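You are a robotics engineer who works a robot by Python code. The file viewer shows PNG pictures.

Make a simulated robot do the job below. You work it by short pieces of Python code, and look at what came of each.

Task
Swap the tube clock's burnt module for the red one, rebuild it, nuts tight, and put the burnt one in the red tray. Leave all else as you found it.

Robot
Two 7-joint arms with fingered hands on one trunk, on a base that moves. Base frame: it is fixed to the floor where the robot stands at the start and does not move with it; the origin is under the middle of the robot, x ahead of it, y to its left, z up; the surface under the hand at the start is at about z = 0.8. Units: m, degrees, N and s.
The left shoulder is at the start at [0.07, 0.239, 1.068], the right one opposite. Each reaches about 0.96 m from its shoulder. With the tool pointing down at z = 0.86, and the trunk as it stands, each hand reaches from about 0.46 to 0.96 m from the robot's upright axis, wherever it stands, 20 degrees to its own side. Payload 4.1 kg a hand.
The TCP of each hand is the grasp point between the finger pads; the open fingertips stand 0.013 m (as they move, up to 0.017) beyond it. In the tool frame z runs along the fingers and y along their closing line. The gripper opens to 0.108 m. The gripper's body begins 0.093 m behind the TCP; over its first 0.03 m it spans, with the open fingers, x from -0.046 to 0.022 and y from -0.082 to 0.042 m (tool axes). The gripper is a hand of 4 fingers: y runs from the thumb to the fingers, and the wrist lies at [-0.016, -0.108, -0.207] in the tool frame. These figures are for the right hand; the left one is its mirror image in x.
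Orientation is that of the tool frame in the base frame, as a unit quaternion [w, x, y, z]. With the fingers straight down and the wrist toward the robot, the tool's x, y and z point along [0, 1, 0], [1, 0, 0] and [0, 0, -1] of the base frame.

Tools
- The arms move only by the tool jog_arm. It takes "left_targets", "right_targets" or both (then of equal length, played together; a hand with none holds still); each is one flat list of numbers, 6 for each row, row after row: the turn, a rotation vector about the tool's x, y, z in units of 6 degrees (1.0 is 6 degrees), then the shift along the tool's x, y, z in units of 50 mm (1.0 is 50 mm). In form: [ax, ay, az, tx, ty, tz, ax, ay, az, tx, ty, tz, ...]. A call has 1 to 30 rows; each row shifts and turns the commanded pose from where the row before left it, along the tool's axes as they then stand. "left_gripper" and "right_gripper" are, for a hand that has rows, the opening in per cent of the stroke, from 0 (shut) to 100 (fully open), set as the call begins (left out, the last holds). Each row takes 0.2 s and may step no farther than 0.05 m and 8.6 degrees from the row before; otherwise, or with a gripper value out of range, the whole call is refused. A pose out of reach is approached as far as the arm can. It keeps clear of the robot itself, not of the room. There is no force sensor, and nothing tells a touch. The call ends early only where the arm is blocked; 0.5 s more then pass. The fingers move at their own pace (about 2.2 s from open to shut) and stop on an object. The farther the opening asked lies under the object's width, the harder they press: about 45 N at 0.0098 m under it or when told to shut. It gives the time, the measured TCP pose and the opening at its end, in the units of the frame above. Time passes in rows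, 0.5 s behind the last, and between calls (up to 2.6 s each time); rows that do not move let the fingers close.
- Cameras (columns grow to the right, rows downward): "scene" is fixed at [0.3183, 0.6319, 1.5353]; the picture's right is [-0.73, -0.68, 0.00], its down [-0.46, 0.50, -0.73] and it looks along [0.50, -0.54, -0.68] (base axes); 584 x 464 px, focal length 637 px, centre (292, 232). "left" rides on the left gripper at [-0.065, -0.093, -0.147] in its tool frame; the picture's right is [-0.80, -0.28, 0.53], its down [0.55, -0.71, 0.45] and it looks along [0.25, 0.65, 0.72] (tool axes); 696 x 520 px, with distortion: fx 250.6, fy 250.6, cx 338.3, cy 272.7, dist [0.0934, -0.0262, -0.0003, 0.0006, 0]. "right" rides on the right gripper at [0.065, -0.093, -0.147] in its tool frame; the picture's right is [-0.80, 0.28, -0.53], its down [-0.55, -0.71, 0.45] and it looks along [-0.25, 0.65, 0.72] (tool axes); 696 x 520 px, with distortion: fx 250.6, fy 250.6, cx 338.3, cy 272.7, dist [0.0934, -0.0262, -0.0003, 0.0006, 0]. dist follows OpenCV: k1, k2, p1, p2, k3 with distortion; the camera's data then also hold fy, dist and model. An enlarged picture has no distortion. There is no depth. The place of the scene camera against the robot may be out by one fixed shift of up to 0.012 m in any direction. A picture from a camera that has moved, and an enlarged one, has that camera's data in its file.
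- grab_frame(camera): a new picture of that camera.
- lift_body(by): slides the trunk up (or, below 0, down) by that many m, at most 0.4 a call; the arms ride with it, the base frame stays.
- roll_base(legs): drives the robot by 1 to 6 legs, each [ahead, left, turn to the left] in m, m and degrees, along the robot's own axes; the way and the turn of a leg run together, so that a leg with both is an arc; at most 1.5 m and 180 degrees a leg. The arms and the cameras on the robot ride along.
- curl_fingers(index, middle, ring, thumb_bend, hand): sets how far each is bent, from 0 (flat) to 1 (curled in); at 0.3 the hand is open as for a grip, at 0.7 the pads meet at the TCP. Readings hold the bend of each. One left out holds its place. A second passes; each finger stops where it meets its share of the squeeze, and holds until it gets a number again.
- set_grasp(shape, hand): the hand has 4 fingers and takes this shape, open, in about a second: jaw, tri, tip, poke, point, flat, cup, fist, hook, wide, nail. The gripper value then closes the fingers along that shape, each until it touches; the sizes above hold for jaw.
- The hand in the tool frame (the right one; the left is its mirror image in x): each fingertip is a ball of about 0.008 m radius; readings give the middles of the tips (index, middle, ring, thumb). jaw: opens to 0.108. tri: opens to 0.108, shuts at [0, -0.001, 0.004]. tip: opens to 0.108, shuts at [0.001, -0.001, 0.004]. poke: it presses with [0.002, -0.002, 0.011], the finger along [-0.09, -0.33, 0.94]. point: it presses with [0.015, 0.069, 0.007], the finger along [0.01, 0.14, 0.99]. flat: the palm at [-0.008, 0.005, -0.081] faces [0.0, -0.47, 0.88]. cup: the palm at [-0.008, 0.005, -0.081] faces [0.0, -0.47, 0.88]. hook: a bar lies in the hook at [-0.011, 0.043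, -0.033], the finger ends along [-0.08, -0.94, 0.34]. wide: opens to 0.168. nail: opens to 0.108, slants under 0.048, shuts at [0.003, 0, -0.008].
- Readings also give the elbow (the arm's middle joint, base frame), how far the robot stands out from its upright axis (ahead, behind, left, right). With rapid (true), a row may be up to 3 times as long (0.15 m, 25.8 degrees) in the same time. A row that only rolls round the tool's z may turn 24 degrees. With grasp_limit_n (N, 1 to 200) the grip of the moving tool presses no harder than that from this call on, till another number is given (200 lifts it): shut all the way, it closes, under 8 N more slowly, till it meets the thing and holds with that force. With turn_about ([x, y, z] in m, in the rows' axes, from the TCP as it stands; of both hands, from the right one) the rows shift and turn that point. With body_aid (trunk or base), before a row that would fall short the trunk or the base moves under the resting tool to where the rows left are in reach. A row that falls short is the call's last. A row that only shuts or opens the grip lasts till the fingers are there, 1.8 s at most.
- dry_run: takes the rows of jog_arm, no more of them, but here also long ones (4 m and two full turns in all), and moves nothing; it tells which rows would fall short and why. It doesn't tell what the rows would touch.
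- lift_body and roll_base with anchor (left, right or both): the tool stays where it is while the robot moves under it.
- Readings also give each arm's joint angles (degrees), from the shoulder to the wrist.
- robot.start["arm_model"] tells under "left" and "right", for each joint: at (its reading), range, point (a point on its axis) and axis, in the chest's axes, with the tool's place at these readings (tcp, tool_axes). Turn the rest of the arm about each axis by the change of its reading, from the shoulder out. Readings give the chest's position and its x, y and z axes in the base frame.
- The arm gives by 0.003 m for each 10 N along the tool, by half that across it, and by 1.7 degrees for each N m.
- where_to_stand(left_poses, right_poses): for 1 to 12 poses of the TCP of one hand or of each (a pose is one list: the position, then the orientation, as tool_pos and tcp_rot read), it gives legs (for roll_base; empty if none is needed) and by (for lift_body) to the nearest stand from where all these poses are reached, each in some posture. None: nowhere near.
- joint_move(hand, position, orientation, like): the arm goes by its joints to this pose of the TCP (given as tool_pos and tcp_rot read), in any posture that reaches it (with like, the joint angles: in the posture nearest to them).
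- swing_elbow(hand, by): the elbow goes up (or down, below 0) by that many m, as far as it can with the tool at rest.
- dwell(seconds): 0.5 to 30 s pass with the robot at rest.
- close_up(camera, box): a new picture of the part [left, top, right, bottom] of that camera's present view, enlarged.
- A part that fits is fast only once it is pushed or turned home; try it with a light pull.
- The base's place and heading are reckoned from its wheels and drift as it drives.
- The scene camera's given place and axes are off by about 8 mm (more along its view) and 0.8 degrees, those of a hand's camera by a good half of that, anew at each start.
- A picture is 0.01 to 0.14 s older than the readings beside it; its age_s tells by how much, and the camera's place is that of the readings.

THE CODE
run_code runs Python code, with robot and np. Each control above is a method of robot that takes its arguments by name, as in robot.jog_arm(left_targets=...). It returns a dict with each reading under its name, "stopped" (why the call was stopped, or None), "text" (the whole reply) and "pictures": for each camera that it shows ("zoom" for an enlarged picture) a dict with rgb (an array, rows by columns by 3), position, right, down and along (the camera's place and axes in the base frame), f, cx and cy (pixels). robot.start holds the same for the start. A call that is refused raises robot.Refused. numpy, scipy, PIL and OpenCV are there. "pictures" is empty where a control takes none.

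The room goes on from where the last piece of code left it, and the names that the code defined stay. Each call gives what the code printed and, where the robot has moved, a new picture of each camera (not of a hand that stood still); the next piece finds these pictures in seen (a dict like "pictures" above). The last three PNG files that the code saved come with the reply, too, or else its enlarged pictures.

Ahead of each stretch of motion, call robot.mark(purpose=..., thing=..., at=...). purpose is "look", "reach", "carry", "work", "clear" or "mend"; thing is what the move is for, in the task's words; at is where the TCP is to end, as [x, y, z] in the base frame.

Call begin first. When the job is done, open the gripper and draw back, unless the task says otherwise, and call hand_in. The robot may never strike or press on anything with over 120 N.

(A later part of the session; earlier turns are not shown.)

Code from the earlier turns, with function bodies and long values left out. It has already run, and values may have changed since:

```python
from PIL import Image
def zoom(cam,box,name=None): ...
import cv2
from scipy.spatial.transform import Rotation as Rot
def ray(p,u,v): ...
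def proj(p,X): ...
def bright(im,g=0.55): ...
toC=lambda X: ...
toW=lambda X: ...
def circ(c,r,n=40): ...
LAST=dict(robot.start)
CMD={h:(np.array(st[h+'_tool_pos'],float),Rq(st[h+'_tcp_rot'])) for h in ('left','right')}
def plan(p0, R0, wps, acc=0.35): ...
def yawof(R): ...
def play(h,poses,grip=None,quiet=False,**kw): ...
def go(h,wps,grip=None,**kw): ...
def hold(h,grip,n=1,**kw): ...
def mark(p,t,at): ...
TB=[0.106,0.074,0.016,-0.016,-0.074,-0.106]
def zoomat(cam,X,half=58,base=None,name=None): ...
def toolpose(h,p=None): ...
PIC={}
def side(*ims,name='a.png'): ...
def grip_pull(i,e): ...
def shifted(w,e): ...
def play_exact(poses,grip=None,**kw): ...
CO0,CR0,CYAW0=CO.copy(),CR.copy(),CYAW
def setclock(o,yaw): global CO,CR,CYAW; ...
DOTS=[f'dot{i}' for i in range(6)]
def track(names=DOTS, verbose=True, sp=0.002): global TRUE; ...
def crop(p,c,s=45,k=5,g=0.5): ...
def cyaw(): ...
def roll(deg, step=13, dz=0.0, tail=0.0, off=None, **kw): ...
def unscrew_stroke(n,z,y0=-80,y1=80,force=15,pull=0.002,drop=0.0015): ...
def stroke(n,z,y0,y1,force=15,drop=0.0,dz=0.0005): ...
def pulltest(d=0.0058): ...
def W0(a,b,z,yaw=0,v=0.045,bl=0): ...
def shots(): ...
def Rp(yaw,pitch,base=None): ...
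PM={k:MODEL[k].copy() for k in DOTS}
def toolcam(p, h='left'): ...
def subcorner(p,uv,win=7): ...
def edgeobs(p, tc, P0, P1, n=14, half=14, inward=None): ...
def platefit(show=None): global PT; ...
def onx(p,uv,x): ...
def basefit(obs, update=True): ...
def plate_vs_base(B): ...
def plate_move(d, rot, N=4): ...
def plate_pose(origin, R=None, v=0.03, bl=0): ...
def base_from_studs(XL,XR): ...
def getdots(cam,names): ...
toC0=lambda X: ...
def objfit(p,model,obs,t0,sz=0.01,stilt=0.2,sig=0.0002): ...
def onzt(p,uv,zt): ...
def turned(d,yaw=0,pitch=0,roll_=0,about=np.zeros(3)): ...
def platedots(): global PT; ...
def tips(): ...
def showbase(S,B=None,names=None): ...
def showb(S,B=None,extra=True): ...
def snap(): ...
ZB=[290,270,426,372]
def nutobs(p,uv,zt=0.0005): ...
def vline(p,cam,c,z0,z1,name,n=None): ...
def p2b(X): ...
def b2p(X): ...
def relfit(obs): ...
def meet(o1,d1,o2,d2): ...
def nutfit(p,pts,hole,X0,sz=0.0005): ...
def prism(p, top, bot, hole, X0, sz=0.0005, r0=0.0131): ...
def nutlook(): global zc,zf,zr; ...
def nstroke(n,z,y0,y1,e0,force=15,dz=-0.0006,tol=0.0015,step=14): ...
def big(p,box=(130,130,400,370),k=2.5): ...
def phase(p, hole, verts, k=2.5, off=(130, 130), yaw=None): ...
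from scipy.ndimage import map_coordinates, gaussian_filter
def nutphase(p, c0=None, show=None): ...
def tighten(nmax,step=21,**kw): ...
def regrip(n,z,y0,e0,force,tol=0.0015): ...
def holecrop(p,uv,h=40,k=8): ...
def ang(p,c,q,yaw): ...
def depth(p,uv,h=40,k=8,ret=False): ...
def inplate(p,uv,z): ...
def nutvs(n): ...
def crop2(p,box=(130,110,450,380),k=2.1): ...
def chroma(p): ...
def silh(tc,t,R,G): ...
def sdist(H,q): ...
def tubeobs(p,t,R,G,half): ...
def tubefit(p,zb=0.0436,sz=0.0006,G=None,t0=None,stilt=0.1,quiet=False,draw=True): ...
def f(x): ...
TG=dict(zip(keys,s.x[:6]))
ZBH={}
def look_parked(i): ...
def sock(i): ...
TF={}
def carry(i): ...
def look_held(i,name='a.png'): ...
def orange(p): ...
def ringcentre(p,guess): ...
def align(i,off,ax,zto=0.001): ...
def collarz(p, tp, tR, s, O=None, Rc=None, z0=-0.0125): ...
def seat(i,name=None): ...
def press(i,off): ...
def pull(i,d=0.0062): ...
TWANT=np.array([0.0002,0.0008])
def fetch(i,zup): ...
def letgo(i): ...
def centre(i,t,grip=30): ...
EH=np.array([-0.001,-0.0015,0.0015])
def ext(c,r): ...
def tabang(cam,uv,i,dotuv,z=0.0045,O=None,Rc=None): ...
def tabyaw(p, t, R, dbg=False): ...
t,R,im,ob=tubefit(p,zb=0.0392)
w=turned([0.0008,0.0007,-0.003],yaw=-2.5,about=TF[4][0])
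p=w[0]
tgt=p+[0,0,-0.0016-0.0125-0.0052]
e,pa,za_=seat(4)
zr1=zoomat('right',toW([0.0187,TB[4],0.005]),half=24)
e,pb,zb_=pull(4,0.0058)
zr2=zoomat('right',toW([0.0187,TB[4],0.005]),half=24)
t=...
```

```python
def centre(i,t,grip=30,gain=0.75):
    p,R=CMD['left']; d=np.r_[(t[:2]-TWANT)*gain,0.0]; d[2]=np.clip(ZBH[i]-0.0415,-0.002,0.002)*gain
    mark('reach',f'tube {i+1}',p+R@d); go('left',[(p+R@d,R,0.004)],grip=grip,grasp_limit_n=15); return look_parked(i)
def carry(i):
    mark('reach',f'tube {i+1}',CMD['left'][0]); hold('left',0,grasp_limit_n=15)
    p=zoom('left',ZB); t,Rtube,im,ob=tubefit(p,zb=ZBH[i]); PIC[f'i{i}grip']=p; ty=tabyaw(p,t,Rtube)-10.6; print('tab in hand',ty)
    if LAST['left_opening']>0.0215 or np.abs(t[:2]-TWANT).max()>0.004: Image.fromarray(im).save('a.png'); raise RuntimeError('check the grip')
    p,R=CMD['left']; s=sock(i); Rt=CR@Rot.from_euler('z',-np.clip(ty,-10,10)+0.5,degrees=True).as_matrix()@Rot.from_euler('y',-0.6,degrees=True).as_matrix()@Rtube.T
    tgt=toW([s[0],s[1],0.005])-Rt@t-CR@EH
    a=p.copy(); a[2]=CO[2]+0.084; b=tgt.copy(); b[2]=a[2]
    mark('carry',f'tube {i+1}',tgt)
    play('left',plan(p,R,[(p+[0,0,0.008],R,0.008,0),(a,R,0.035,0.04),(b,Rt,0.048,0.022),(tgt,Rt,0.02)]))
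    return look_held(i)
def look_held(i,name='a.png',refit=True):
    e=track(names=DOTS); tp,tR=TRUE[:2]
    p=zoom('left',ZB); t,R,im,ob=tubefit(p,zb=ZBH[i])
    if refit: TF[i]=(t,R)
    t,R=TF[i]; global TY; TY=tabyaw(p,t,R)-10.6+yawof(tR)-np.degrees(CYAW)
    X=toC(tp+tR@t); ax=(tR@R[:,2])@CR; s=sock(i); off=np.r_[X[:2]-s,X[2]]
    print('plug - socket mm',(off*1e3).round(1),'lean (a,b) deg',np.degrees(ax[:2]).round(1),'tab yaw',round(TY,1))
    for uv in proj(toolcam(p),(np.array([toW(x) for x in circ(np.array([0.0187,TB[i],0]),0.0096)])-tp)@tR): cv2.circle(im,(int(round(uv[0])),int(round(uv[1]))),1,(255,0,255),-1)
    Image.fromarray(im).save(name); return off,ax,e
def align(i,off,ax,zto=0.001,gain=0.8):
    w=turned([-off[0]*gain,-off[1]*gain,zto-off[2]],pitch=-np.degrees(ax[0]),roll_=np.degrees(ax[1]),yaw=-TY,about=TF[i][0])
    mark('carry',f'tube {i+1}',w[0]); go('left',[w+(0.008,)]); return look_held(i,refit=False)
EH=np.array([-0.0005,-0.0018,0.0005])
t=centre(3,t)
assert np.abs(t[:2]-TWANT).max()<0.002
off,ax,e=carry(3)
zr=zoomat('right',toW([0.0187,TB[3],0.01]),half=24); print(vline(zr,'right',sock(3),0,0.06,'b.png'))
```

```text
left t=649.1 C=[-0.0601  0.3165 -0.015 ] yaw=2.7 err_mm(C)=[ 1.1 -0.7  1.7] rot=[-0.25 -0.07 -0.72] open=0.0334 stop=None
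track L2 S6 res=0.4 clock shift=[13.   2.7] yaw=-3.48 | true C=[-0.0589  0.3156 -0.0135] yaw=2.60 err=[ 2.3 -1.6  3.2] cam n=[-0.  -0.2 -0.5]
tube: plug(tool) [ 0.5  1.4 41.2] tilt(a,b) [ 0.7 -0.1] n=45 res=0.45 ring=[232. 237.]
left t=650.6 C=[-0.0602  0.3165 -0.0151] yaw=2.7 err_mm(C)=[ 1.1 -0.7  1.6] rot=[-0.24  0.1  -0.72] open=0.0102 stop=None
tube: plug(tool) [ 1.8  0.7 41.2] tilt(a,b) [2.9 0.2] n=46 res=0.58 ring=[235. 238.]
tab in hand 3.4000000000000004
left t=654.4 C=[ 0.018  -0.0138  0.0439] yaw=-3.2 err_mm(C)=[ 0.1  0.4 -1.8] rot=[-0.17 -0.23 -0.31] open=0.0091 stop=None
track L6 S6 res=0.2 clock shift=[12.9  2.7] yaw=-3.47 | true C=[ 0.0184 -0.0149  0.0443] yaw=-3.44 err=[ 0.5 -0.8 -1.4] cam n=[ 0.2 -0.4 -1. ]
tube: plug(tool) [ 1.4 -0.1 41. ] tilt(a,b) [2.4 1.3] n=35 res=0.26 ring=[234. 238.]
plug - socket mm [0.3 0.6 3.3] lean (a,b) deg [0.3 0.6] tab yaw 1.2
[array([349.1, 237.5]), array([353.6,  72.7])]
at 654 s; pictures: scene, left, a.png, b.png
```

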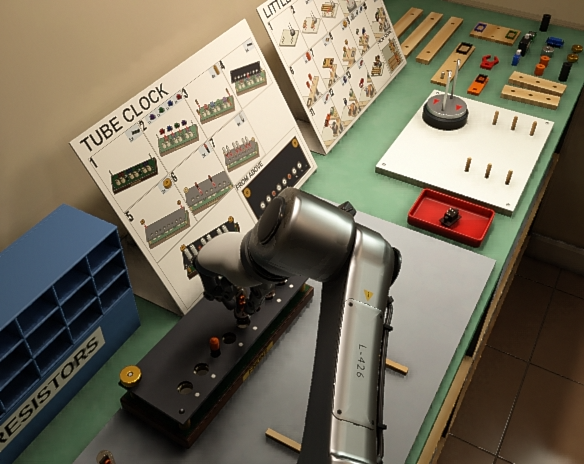

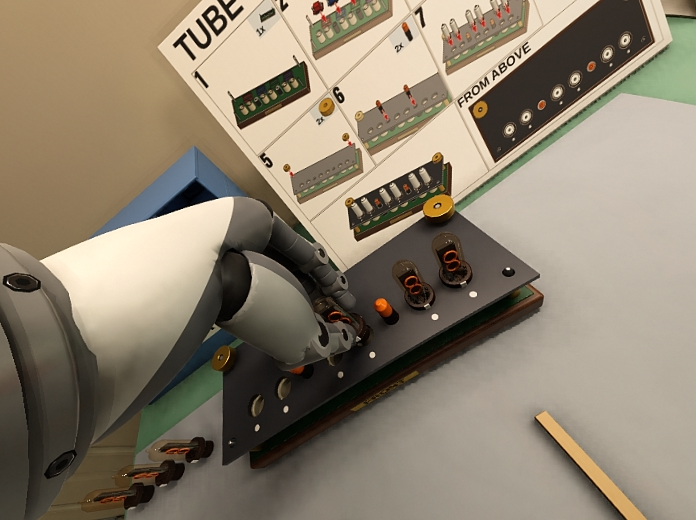

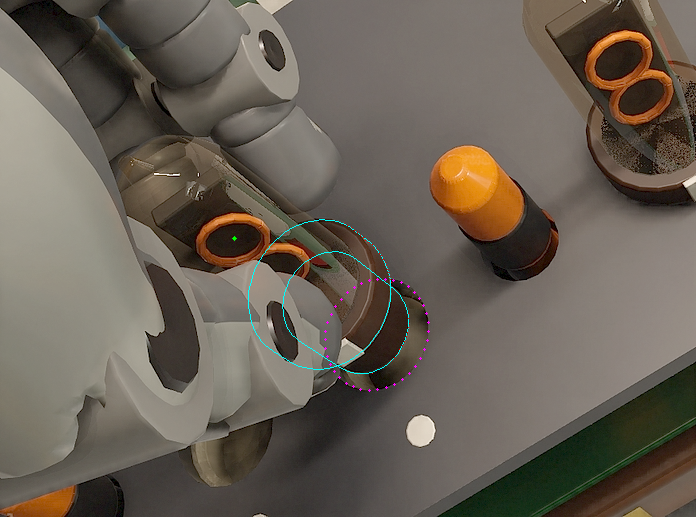

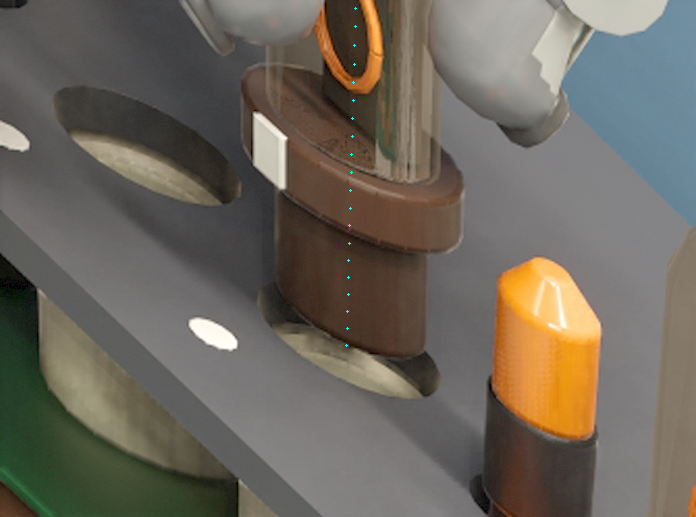

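```python
def press(i,off,gain=0.8):
    p,R=CMD['left']; d=CR@np.array([-off[0],-off[1],0])*gain; tgt=p+d; tgt[2]=TRUE[0][2]-off[2]-0.0125-0.0058
    mark('work',f'tube {i+1}',tgt); go('left',[(p+d+[0,0,-max(0.001,off[2]-0.001)],R,0.003,0.001),(tgt,R,0.004)]); return seat(i)
def pull(i,want=-0.0010):
    p,R=CMD['left']; tgt=p.copy(); tgt[2]=TRUE[0][2]+0.0006-want
    mark('work',f'tube {i+1}',tgt); go('left',[(tgt,R,0.003)]); return seat(i)
e,pa,za_=press(3,off); zr1=zoomat('right',toW([0.0187,TB[3],0.005]),half=24)
assert za_[0]<-0.0113 and e[2]>0.0025
e,pb,zb_=pull(3); zr2=zoomat('right',toW([0.0187,TB[3],0.005]),half=24); side(zr1,zr2,name='b.png'); side(pa,pb)
print('rise',(zb_[0]-za_[0])*1e3,(zb_[1]-za_[1])*1e3)
```

```text
left t=656.1 C=[ 0.018  -0.016   0.0251] yaw=-3.1 err_mm(C)=[ 0.3 -1.4  2.4] rot=[-0.05 -0.57 -0.22] open=0.0092 stop=None
track L6 S5 res=0.3 clock shift=[12.9  2.7] yaw=-3.47 | true C=[ 0.018  -0.0162  0.0272] yaw=-3.34 err=[ 0.3 -1.6  4.5] cam n=[ 0.9  0.  -0.7]
plug depth: collar -12.0 ring -12.5 n=44
left t=657.2 C=[ 0.0162 -0.016   0.0272] yaw=-3.4 err_mm(C)=[-1.5 -1.5 -1.6] rot=[-0.17 -0.24 -0.47] open=0.0088 stop=None
track L6 S5 res=0.6 clock shift=[12.9  2.7] yaw=-3.41 | true C=[ 0.0176 -0.0165  0.0281] yaw=-3.50 err=[-0.  -1.9 -0.7] cam n=[-0.3  1.   0.5]
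plug depth: collar -12.0 ring -12.5 n=44
rise 0.06554740913261407 -0.017993722340093124
at 657 s; pictures: scene, left, b.png, a.png
```

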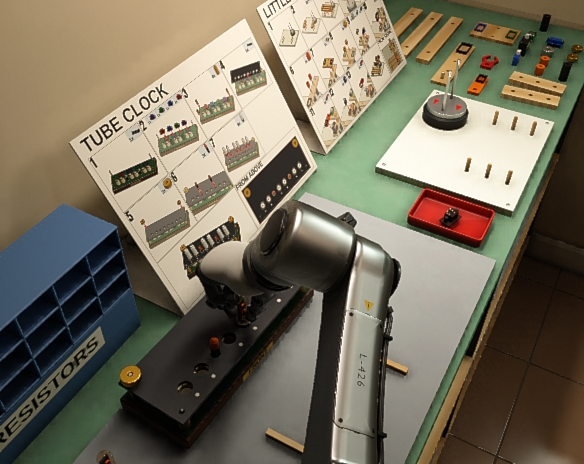

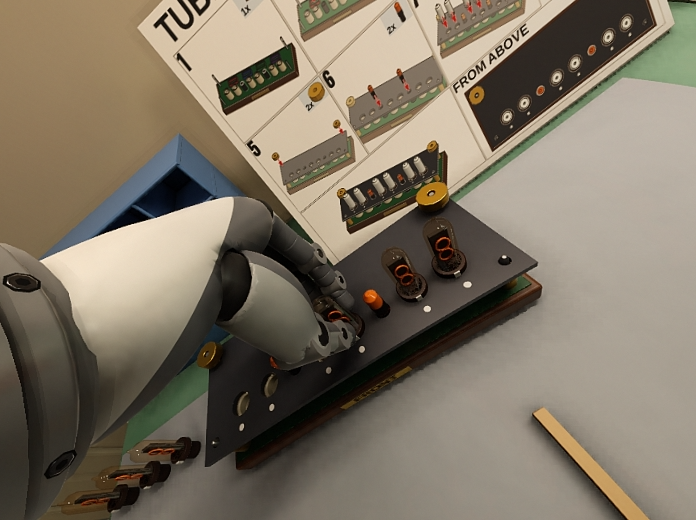

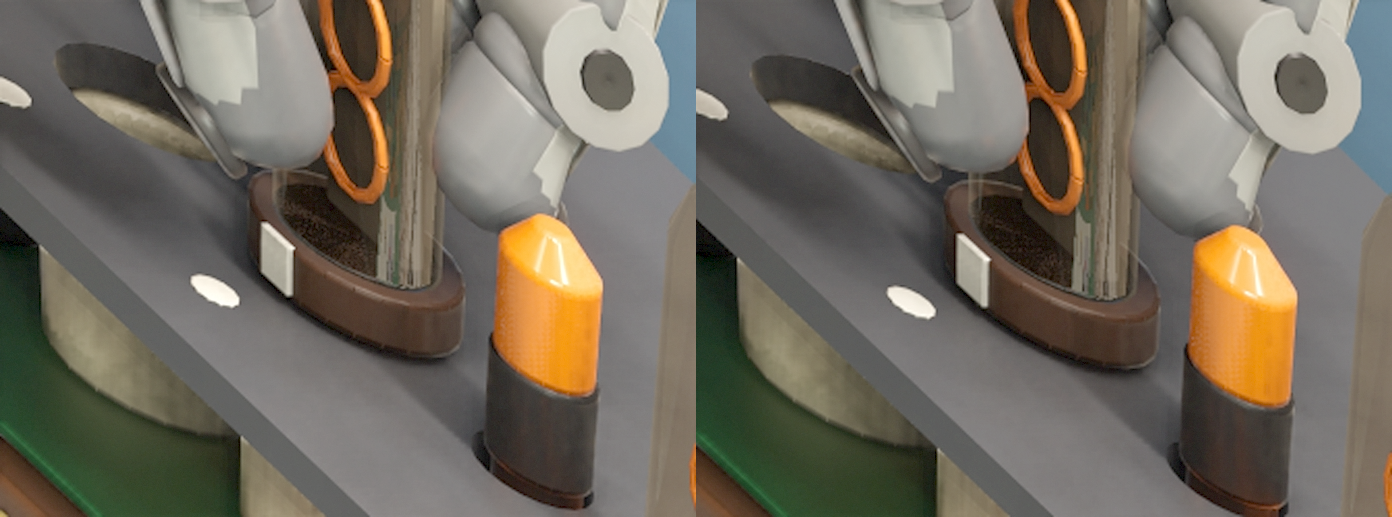

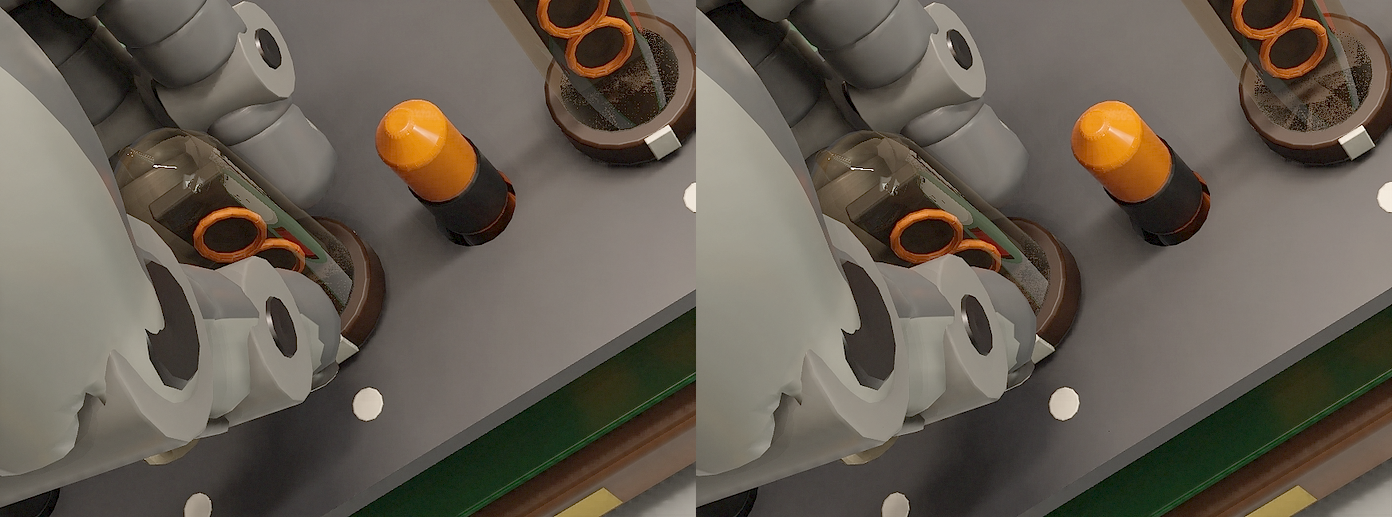

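```python
p,R=CMD['left']; mark('work','tube 4',p+[0,0,0.001]); play('left',[(p+[0,0,0.001],R)])
e,pb,zb_=seat(3); print('rise',(zb_[0]-za_[0])*1e3,(zb_[1]-za_[1])*1e3)
if zb_[0]-za_[0]<0.0006:
    letgo(3); FC=np.array([0.0,-0.0042])
    t=fetch(2,0.082)
```

```text
left t=657.9 C=[ 0.0163 -0.0162  0.0275] yaw=-3.4 err_mm(C)=[-1.4 -1.6 -2.3] rot=[ 0.03  0.07 -0.48] open=0.0081 stop=None
track L6 S5 res=0.5 clock shift=[12.9  2.7] yaw=-3.41 | true C=[ 0.0177 -0.0166  0.0285] yaw=-3.63 err=[ 0.  -2.  -1.4] cam n=[ 0.5 -0.7 -0.4]
plug depth: collar -12.0 ring -12.5 n=44
rise 0.07100591413612342 0.0039035313283402456
left t=659.5 C=[ 0.0159 -0.015   0.0306] yaw=-3.4 err_mm(C)=[-1.8 -0.4  0.8] rot=[ 0.01 -0.1  -0.48] open=0.0393 stop=None
track L5 S6 res=1.0 clock shift=[12.8  2.7] yaw=-3.43 | true C=[ 0.0174 -0.0161  0.0314] yaw=-3.53 err=[-0.4 -1.5  1.5] cam n=[-0.4 -0.4  0.4]
plug depth: collar -11.8 ring -12.4 n=43
[ 0.018 -0.015  0.044] [ 0.018 -0.015  0.068] [0.019 0.003 0.08 ] [0.021 0.047 0.076] [0.023 0.094 0.071] [0.026 0.141 0.067] [0.028 0.189 0.062] [0.03  0.226 0.048] [0.03  0.229 0.021] [ 0.03   0.229 -0.003] [ 0.03   0.229 -0.015] 
left t=662.9 C=[ 0.03    0.2279 -0.0152] yaw=2.7 err_mm(C)=[-0.1 -0.6  0.3] rot=[-0.1  -0.24 -0.65] open=0.0396 stop=None
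track L2 S4 res=0.3 clock shift=[12.9  2.8] yaw=-3.49 | true C=[ 0.0308  0.226  -0.0137] yaw=2.86 err=[ 1.  -2.5  1.8] cam n=[-0.5 -0.  -0.3]
tube: plug(tool) [ 0.8  3.1 40.8] tilt(a,b) [0.6 0. ] n=40 res=0.40 ring=[225. 227.]
at 663 s; pictures: scene, left, a.png
```

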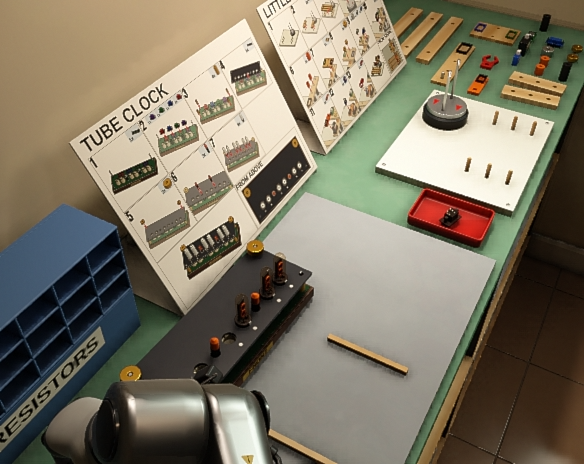

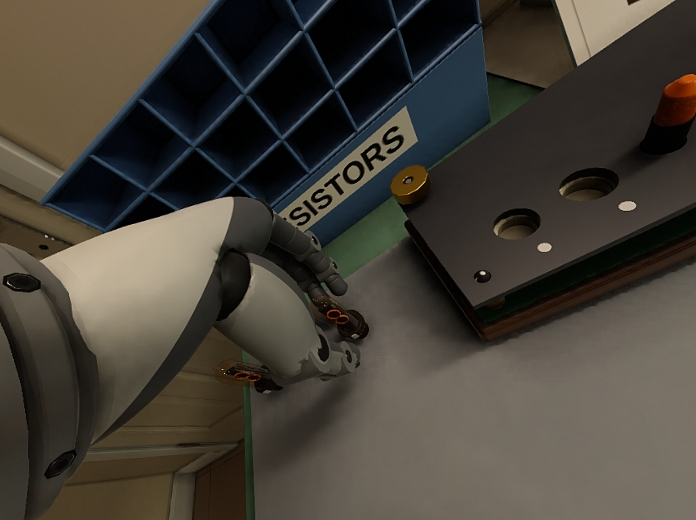

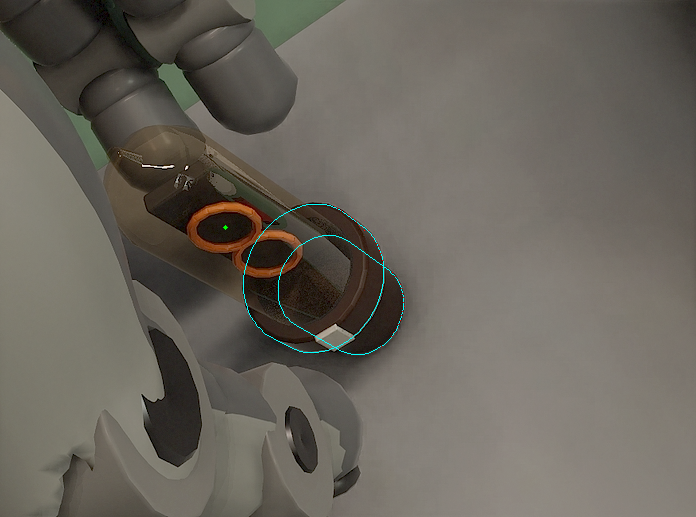

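```python
t=centre(2,t)
assert np.abs(t[:2]-TWANT).max()<0.002
EH=np.array([0.0,-0.0013,0.0])
off,ax,e=carry(2)
zr=zoomat('right',toW([0.0187,TB[2],0.01]),half=24); print(vline(zr,'right',sock(2),0,0.06,'b.png'))
```

```text
left t=663.6 C=[ 0.0332  0.228  -0.0139] yaw=2.8 err_mm(C)=[ 1.7 -1.1  1. ] rot=[-0.1  -0.24 -0.65] open=0.0351 stop=None
track L2 S4 res=0.3 clock shift=[12.9  2.7] yaw=-3.49 | true C=[ 0.0327  0.2266 -0.0132] yaw=2.81 err=[ 1.2 -2.5  1.8] cam n=[-0.6  0.1 -0.6]
tube: plug(tool) [ 0.3  1.4 41.5] tilt(a,b) [ 0.6 -0.2] n=45 res=0.44 ring=[234. 237.]
left t=664.9 C=[ 0.0332  0.2281 -0.014 ] yaw=2.8 err_mm(C)=[ 1.7 -1.   0.9] rot=[-0.1  -0.24 -0.65] open=0.0098 stop=None
tube: plug(tool) [ 0.5  0.5 41.5] tilt(a,b) [1.7 2.1] n=45 res=0.54 ring=[236. 230.]
tab in hand 4.15
left t=667.6 C=[0.0162 0.0141 0.0467] yaw=-4.2 err_mm(C)=[ 0.  -3.8  0.3] rot=[ 0.09 -0.1  -0.53] open=0.0092 stop=None
track L6 S5 res=0.4 clock shift=[12.9  2.7] yaw=-3.49 | true C=[0.0168 0.0132 0.0465] yaw=-4.28 err=[ 0.7 -4.8  0.1] cam n=[ 0.6  0.1 -0.8]
tube: plug(tool) [-0.9  0.4 41.3] tilt(a,b) [0.6 3.7] n=39 res=0.39 ring=[236. 221.]
plug - socket mm [ 0.8 -4.8  5.3] lean (a,b) deg [0.8 0.9] tab yaw -2.9
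[array([350.6, 130.1]), array([349.5, -41.5])]
at 668 s; pictures: scene, left, a.png, b.png
```

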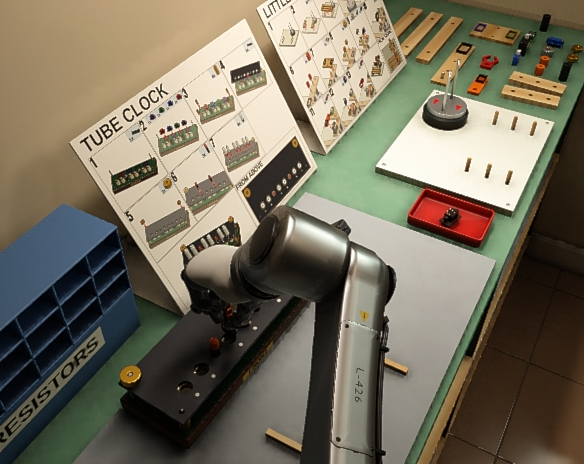

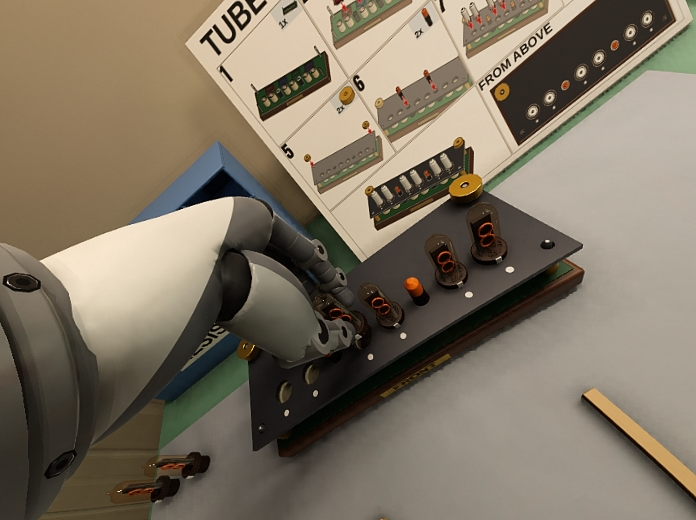

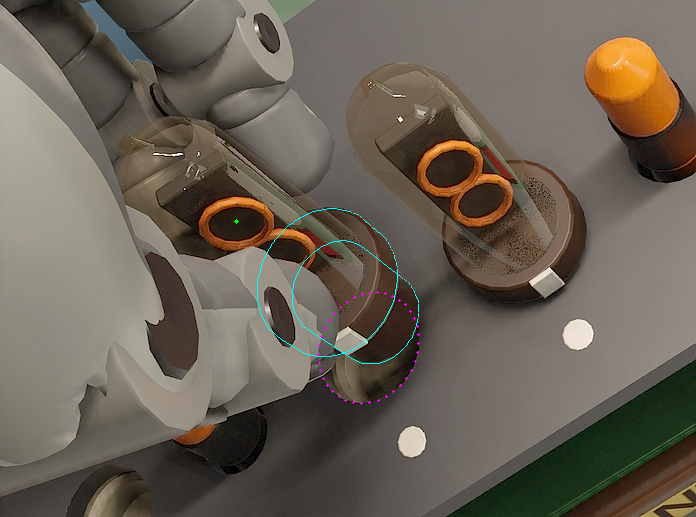

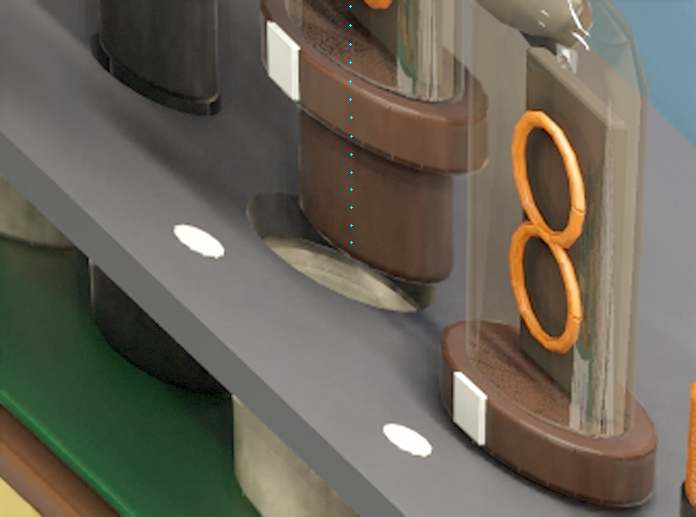

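```python
off,ax,e=align(2,off,ax,zto=0.002,gain=0.6)
zr=zoomat('right',toW([0.0187,TB[2],0.01]),half=24); print(vline(zr,'right',sock(2),0,0.06,'b.png'))
```

```text
left t=668.7 C=[0.0143 0.017  0.0431] yaw=-1.7 err_mm(C)=[-0.8 -3.1 -0. ] rot=[-0.13 -0.21 -0.88] open=0.0095 stop=None
track L6 S4 res=0.6 clock shift=[13.   2.7] yaw=-3.35 | true C=[0.0152 0.0165 0.0444] yaw=-1.69 err=[ 0.2 -3.5  1.2] cam n=[-0.8 -0.2 -0.5]
tube: plug(tool) [-0.9  0.4 41.3] tilt(a,b) [0.3 3.7] n=34 res=0.46 ring=[234. 223.]
plug - socket mm [-0.3 -0.9  3.2] lean (a,b) deg [0.  0.4] tab yaw 1.0
[array([350.7, 130.7]), array([349.8, -40.9])]
at 669 s; pictures: scene, left, a.png, b.png
```

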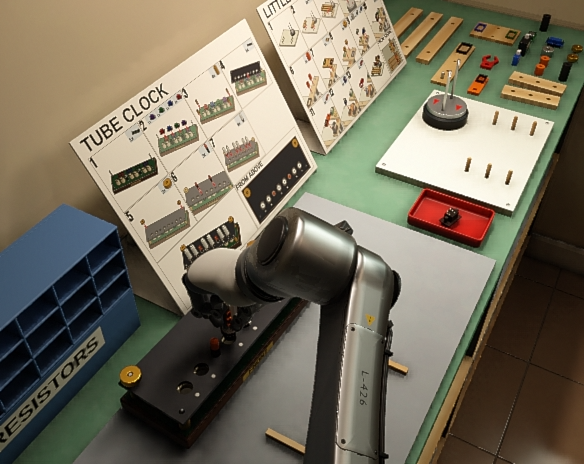

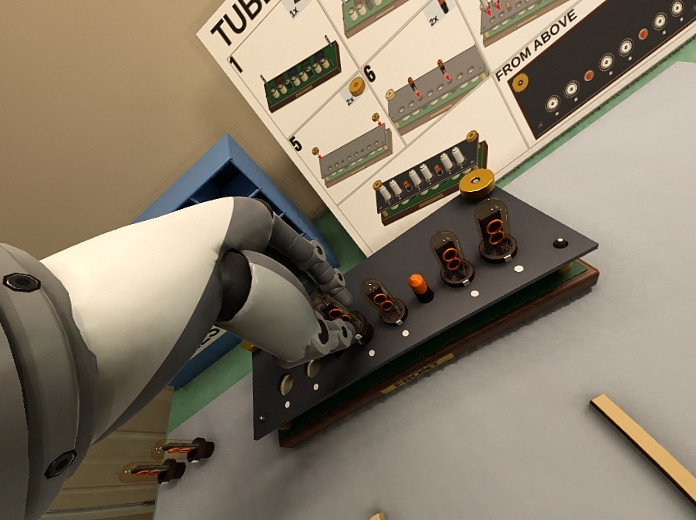

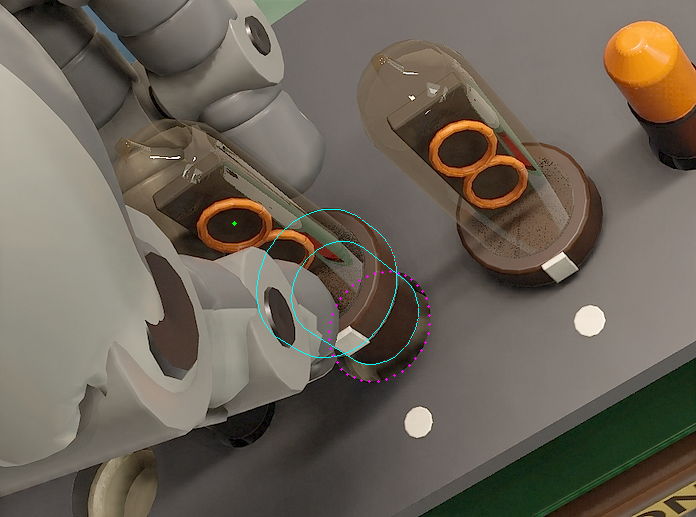

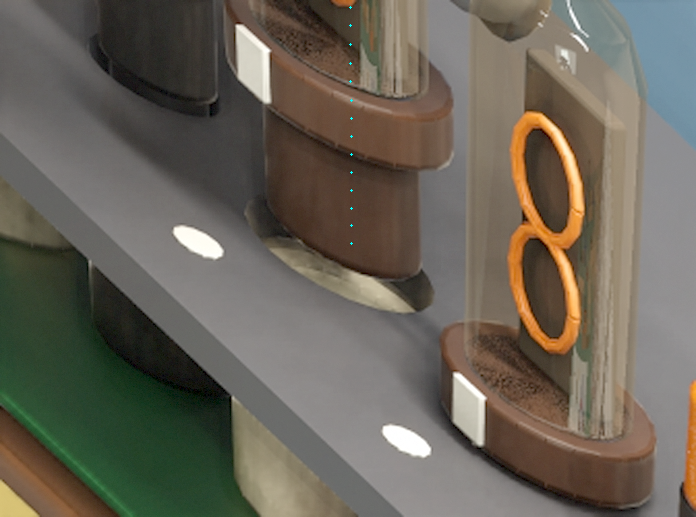

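```python
e,pa,za_=press(2,off,gain=0.35); zr1=zoomat('right',toW([0.0187,TB[2],0.005]),half=24)
side(pa,zr1)
assert za_[0]<-0.0113 and e[2]>0.0025
e,pb,zb_=pull(2,want=-0.0014); zr2=zoomat('right',toW([0.0187,TB[2],0.005]),half=24); side(zr1,zr2,name='b.png'); side(pa,pb)
print('rise',(zb_[0]-za_[0])*1e3,(zb_[1]-za_[1])*1e3)
```

```text
left t=670.4 C=[0.0145 0.0177 0.0263] yaw=-1.8 err_mm(C)=[-0.6 -2.6  3.4] rot=[-0.23 -0.45 -0.88] open=0.0096 stop=None
track L6 S4 res=0.5 clock shift=[12.9  2.7] yaw=-3.39 | true C=[0.0158 0.0172 0.0275] yaw=-1.69 err=[ 0.6 -3.2  4.6] cam n=[ 0.7  0.5 -0.2]
plug depth: collar -12.3 ring -12.4 n=44
left t=671.5 C=[0.0145 0.018  0.0282] yaw=-1.7 err_mm(C)=[-0.7 -2.4 -1.3] rot=[-0.28 -0.04 -0.8 ] open=0.0095 stop=None
track L6 S4 res=0.5 clock shift=[12.9  2.7] yaw=-3.41 | true C=[0.0158 0.0174 0.0281] yaw=-1.63 err=[ 0.6 -2.9 -1.4] cam n=[ 0.3  0.4 -0.5]
plug depth: collar -12.2 ring -12.5 n=45
rise 0.046321034712210746 -0.08647213723148896
at 671 s; pictures: scene, left, b.png, a.png
```

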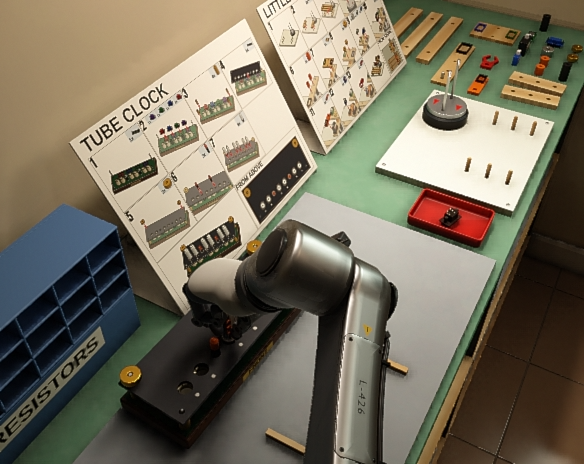

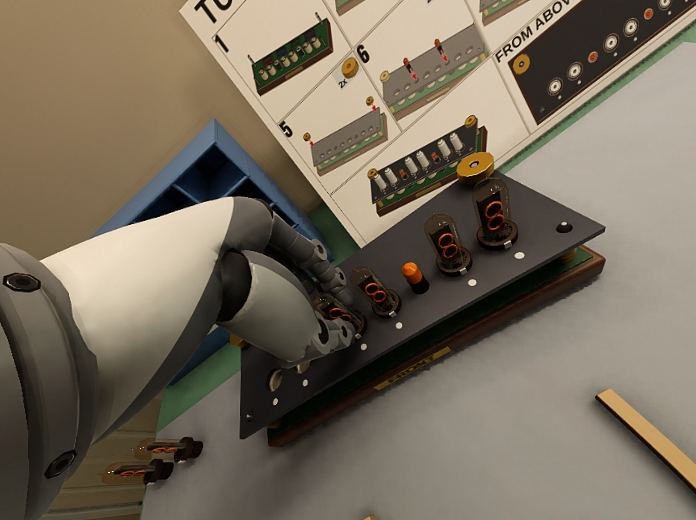

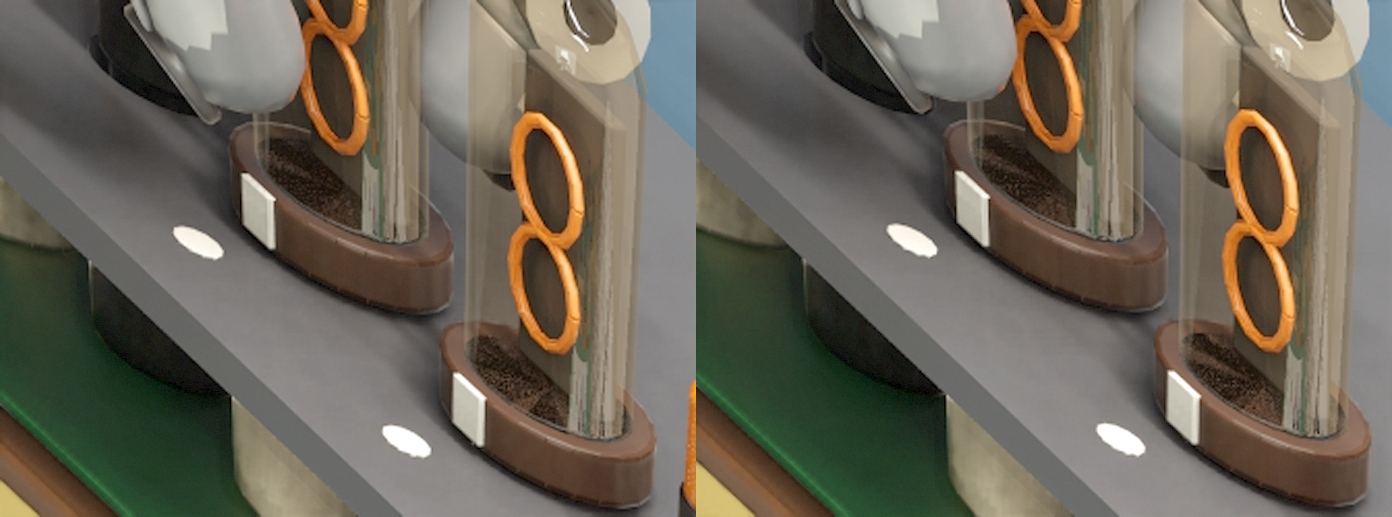

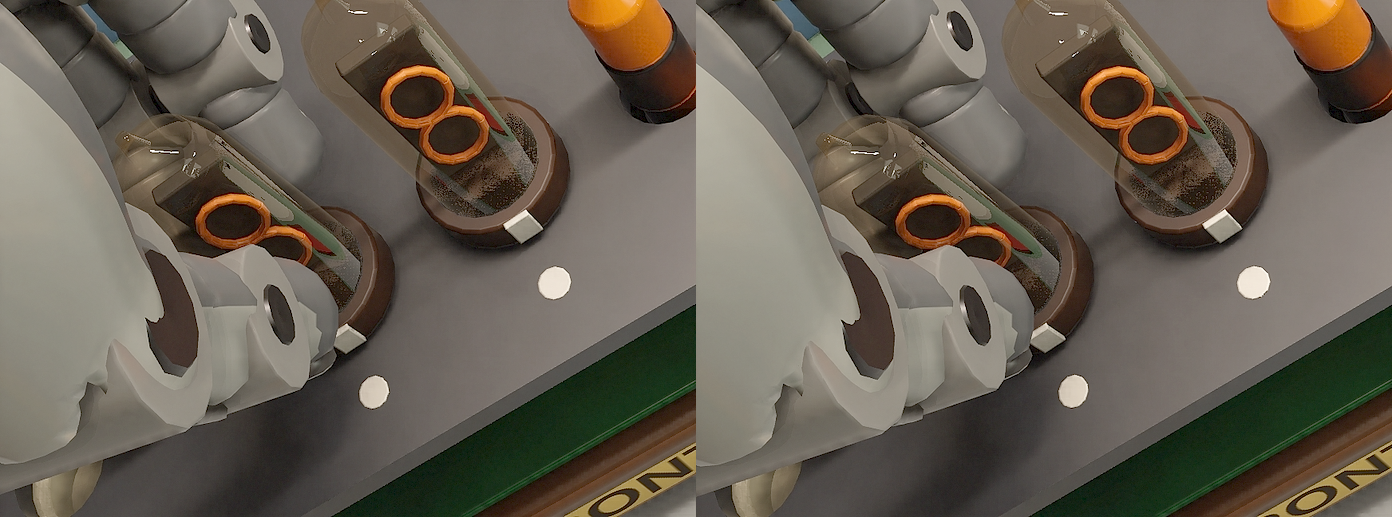

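```python
def tipcrop(p,uv,h=45,k=5):
    u,v=int(uv[0]),int(uv[1]); im=np.pad(bright(p['rgb']),((h,h),(h,h),(0,0)))[v:v+2*h,u:u+2*h]; return cv2.resize(im,None,fx=k,fy=k,interpolation=cv2.INTER_CUBIC)
side(PIC['t3grip'],PIC['i3rel'],name='a.png'); side(PIC['t5grip'],PIC['i5rel'],name='b.png'); side(PIC['t1grip'],PIC['t0grip'],name='c.png')
```

```text
at 671 s; pictures: a.png, b.png, c.png
```

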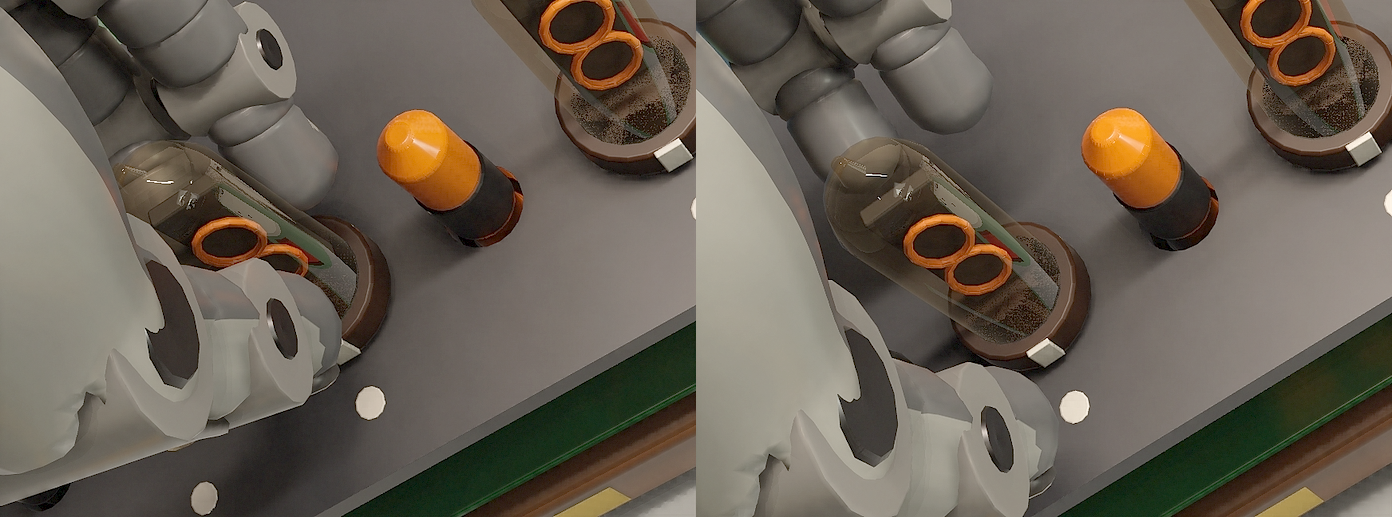

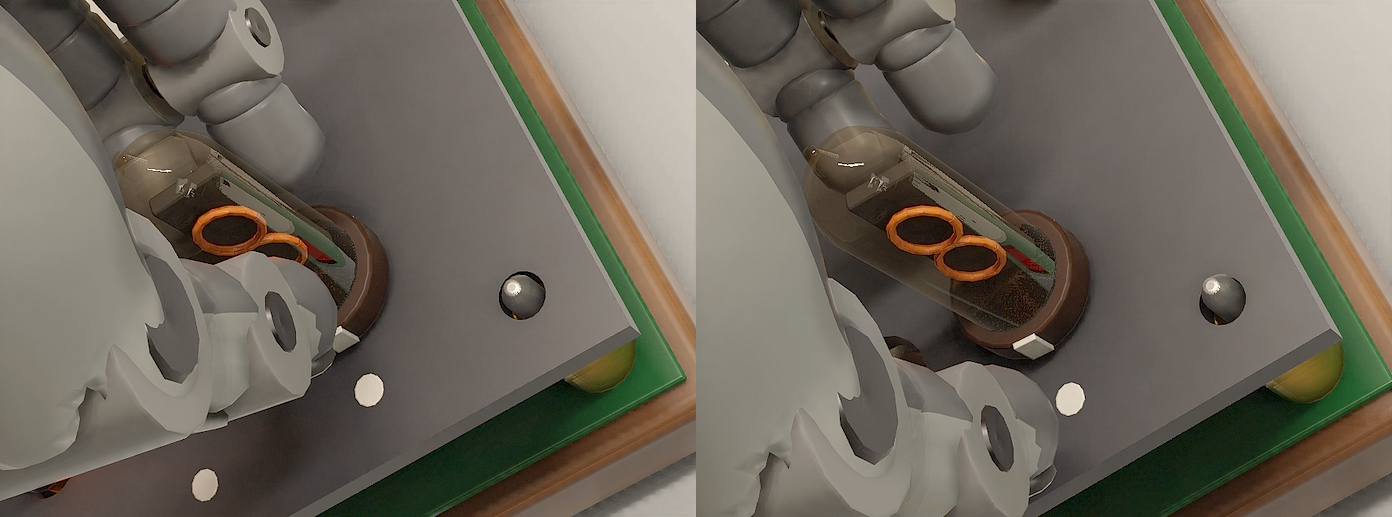

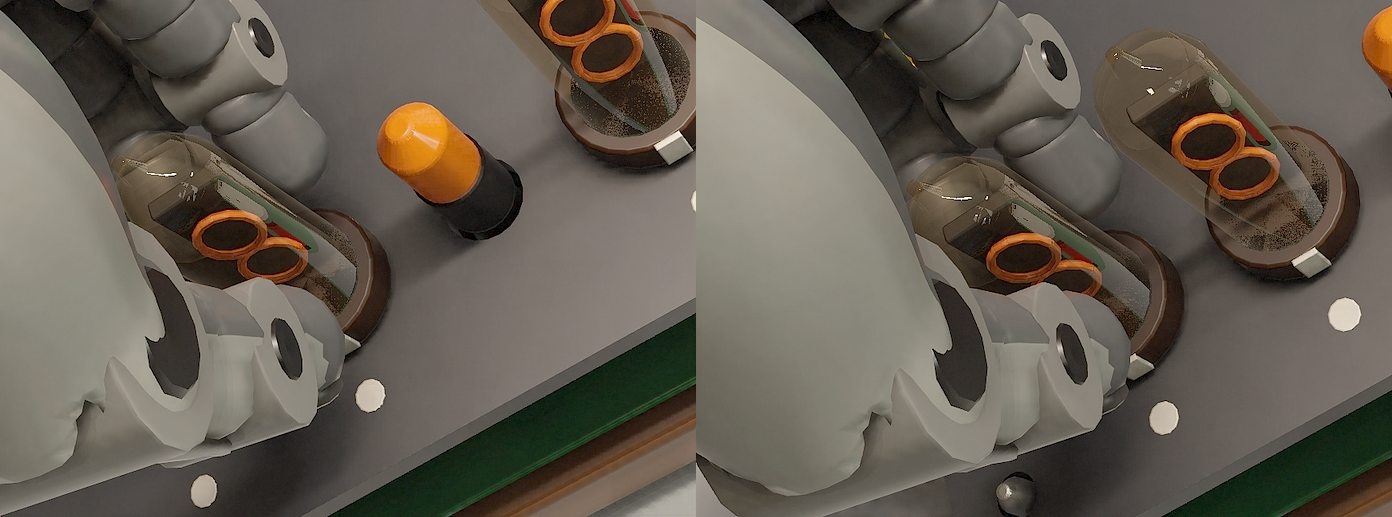

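```python
def rel(p,dot,dotuv,uv,z,tcpz,Rc):
    tp,tR=toolpose('left',p); tc=toolcam(p); o,d=ray(tc,*dotuv); oz=tcpz+(tR@o)[2]; d=(tR@d)@Rc; cam=PM[dot]-d*(0-oz)/d[2]
    o,d=ray(tc,*uv); d=(tR@d)@Rc; return ((cam+d*(z-cam[2])/d[2])*1e3).round(2)[:2]
def tcpz(p,obs):
    sv=(CO.copy(),CYAW); setclock(CO0,CYAW0); t,R=relfit([(p,X,uv) for X,uv in obs]); setclock(*sv); return (-R.T@t)[2]
z3=tcpz(PIC['t3grip'],[(PM['dot3'],(370.5,403)),(PM['dot2'],(204.5,498))]); z1_=tcpz(PIC['t1grip'],[(PM['dot1'],(370.5,395.5)),(PM['dot0'],(204,491))])
side(tipcrop(PIC['t3grip'],(405,138)),tipcrop(PIC['i3rel'],(415,138)),tipcrop(PIC['t1grip'],(405,132)),name='a.png')
side(tipcrop(PIC['t5grip'],(520,295)),tipcrop(PIC['i5rel'],(525,298)),name='b.png')
```

```text
relfit res [0.2 0.1] x mm [ 0.4  0.6 -0. ] rot [-0.   -0.   -0.07] TCP [ 18.1 -16.6  28.1]
relfit res [0.2 0.2] x mm [ 0.5 -1.   0.1] rot [ 0.   -0.   -0.06] TCP [17.1 73.7 28. ]
at 671 s; pictures: a.png, b.png
```

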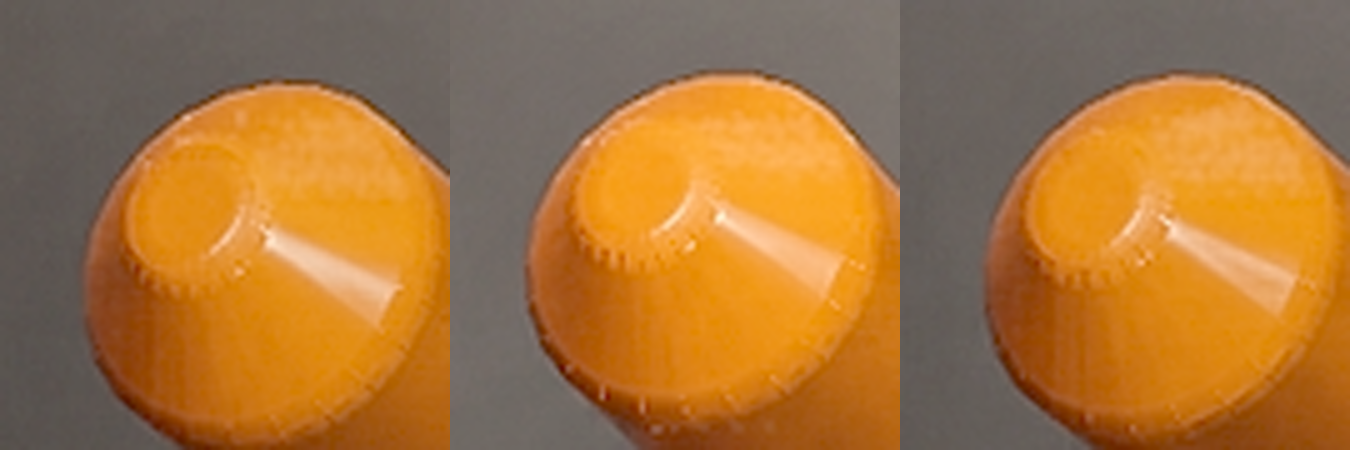

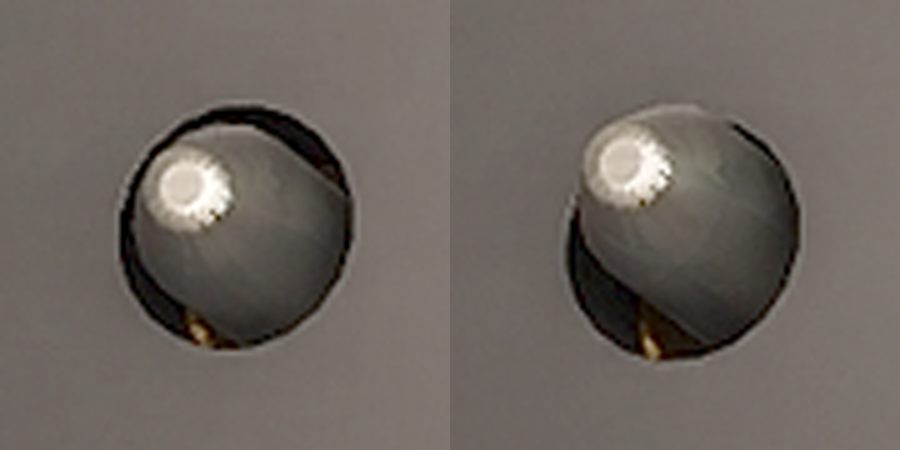

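```python
A=rel(PIC['t3grip'],'dot3',(370.5,403),(397.4,134.0),0.0293,z3,CR0); B_=rel(PIC['i3rel'],'dot3',(378.5,407),(407.2,129.2),0.0293,0.0314,CR)
print('lamp2 then',A,'now',B_,'shift',B_-A)
A=rel(PIC['t5grip'],'dot5',(369.5,390),(475+182/5,250+185/5),0.003,0.0289,CR0); B_=rel(PIC['i5rel'],'dot5',(374.5,398.5),(480+170/5,253+160/5),0.003,0.029,CR)
print('pinR then',A,'now',B_,'shift',B_-A)
print('lamp1 then',rel(PIC['t1grip'],'dot1',(370.5,395.5),(360+(1086-900)/5,87+200/5),0.0293,z1_,CR0))
zp=zoomat('left',toW([0.0006,0.1337,0.002]),half=30); side(tipcrop(PIC['t0grip'],(320,490)),tipcrop(zp,(348,259),h=90,k=2.5))
```

```text
lamp2 then [ 18.78 -44.98] now [ 19.54 -45.12] shift [ 0.76 -0.14]
pinR then [   1.37 -133.44] now [   2.31 -133.74] shift [ 0.94 -0.3 ]
lamp1 then [18.79 44.91]
at 671 s; pictures: a.png
```

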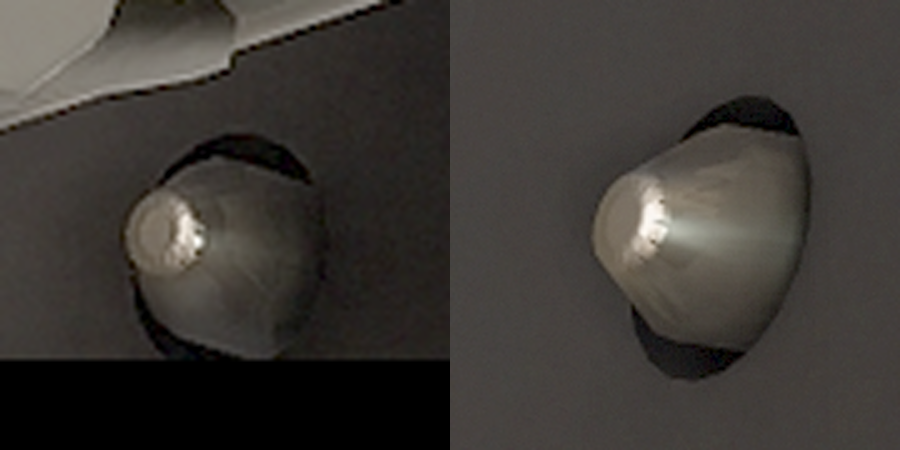

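```python
def sock(i):
    b=TB[i]; return np.array([0.0187+0.0004-0.0005*b/0.134, b-0.0003])
letgo(2); FC=np.array([0.0,-0.0028])
t=fetch(1,0.082)
```

```text
left t=673.0 C=[0.0128 0.0191 0.0302] yaw=-1.6 err_mm(C)=[-2.4 -1.3  0.7] rot=[-0.29 -0.2  -0.8 ] open=0.0401 stop=None
track L6 S3 res=2.2 clock shift=[13.   2.8] yaw=-3.41 | true C=[0.014  0.0174 0.0314] yaw=-1.74 err=[-1.1 -2.8  1.9] cam n=[-0.5  0.2 -0.7]
plug depth: collar -12.7 ring -12.7 n=44
[0.015 0.02  0.043] [0.015 0.02  0.065] [0.016 0.031 0.081] [0.018 0.069 0.077] [0.021 0.113 0.073] [0.023 0.157 0.069] [0.026 0.202 0.065] [0.029 0.246 0.061] [0.03  0.273 0.042] [0.03  0.274 0.018] [ 0.03   0.274 -0.004] [ 0.03   0.274 -0.015] 
left t=675.8 C=[ 0.0323  0.2714 -0.0139] yaw=2.7 err_mm(C)=[ 2.1 -2.1  1.6] rot=[-0.01 -0.16 -0.65] open=0.0397 stop=None
track L1 S6 res=0.3 clock shift=[12.9  2.7] yaw=-3.48 | true C=[ 0.0327  0.2703 -0.0136] yaw=2.74 err=[ 2.7 -3.4  1.9] cam n=[-0.6 -0.6  0. ]
tube: plug(tool) [ 1.2 -1.7 41. ] tilt(a,b) [ 0.4 -0.6] n=45 res=0.40 ring=[233. 260.]
at 676 s; pictures: scene, left, a.png
```

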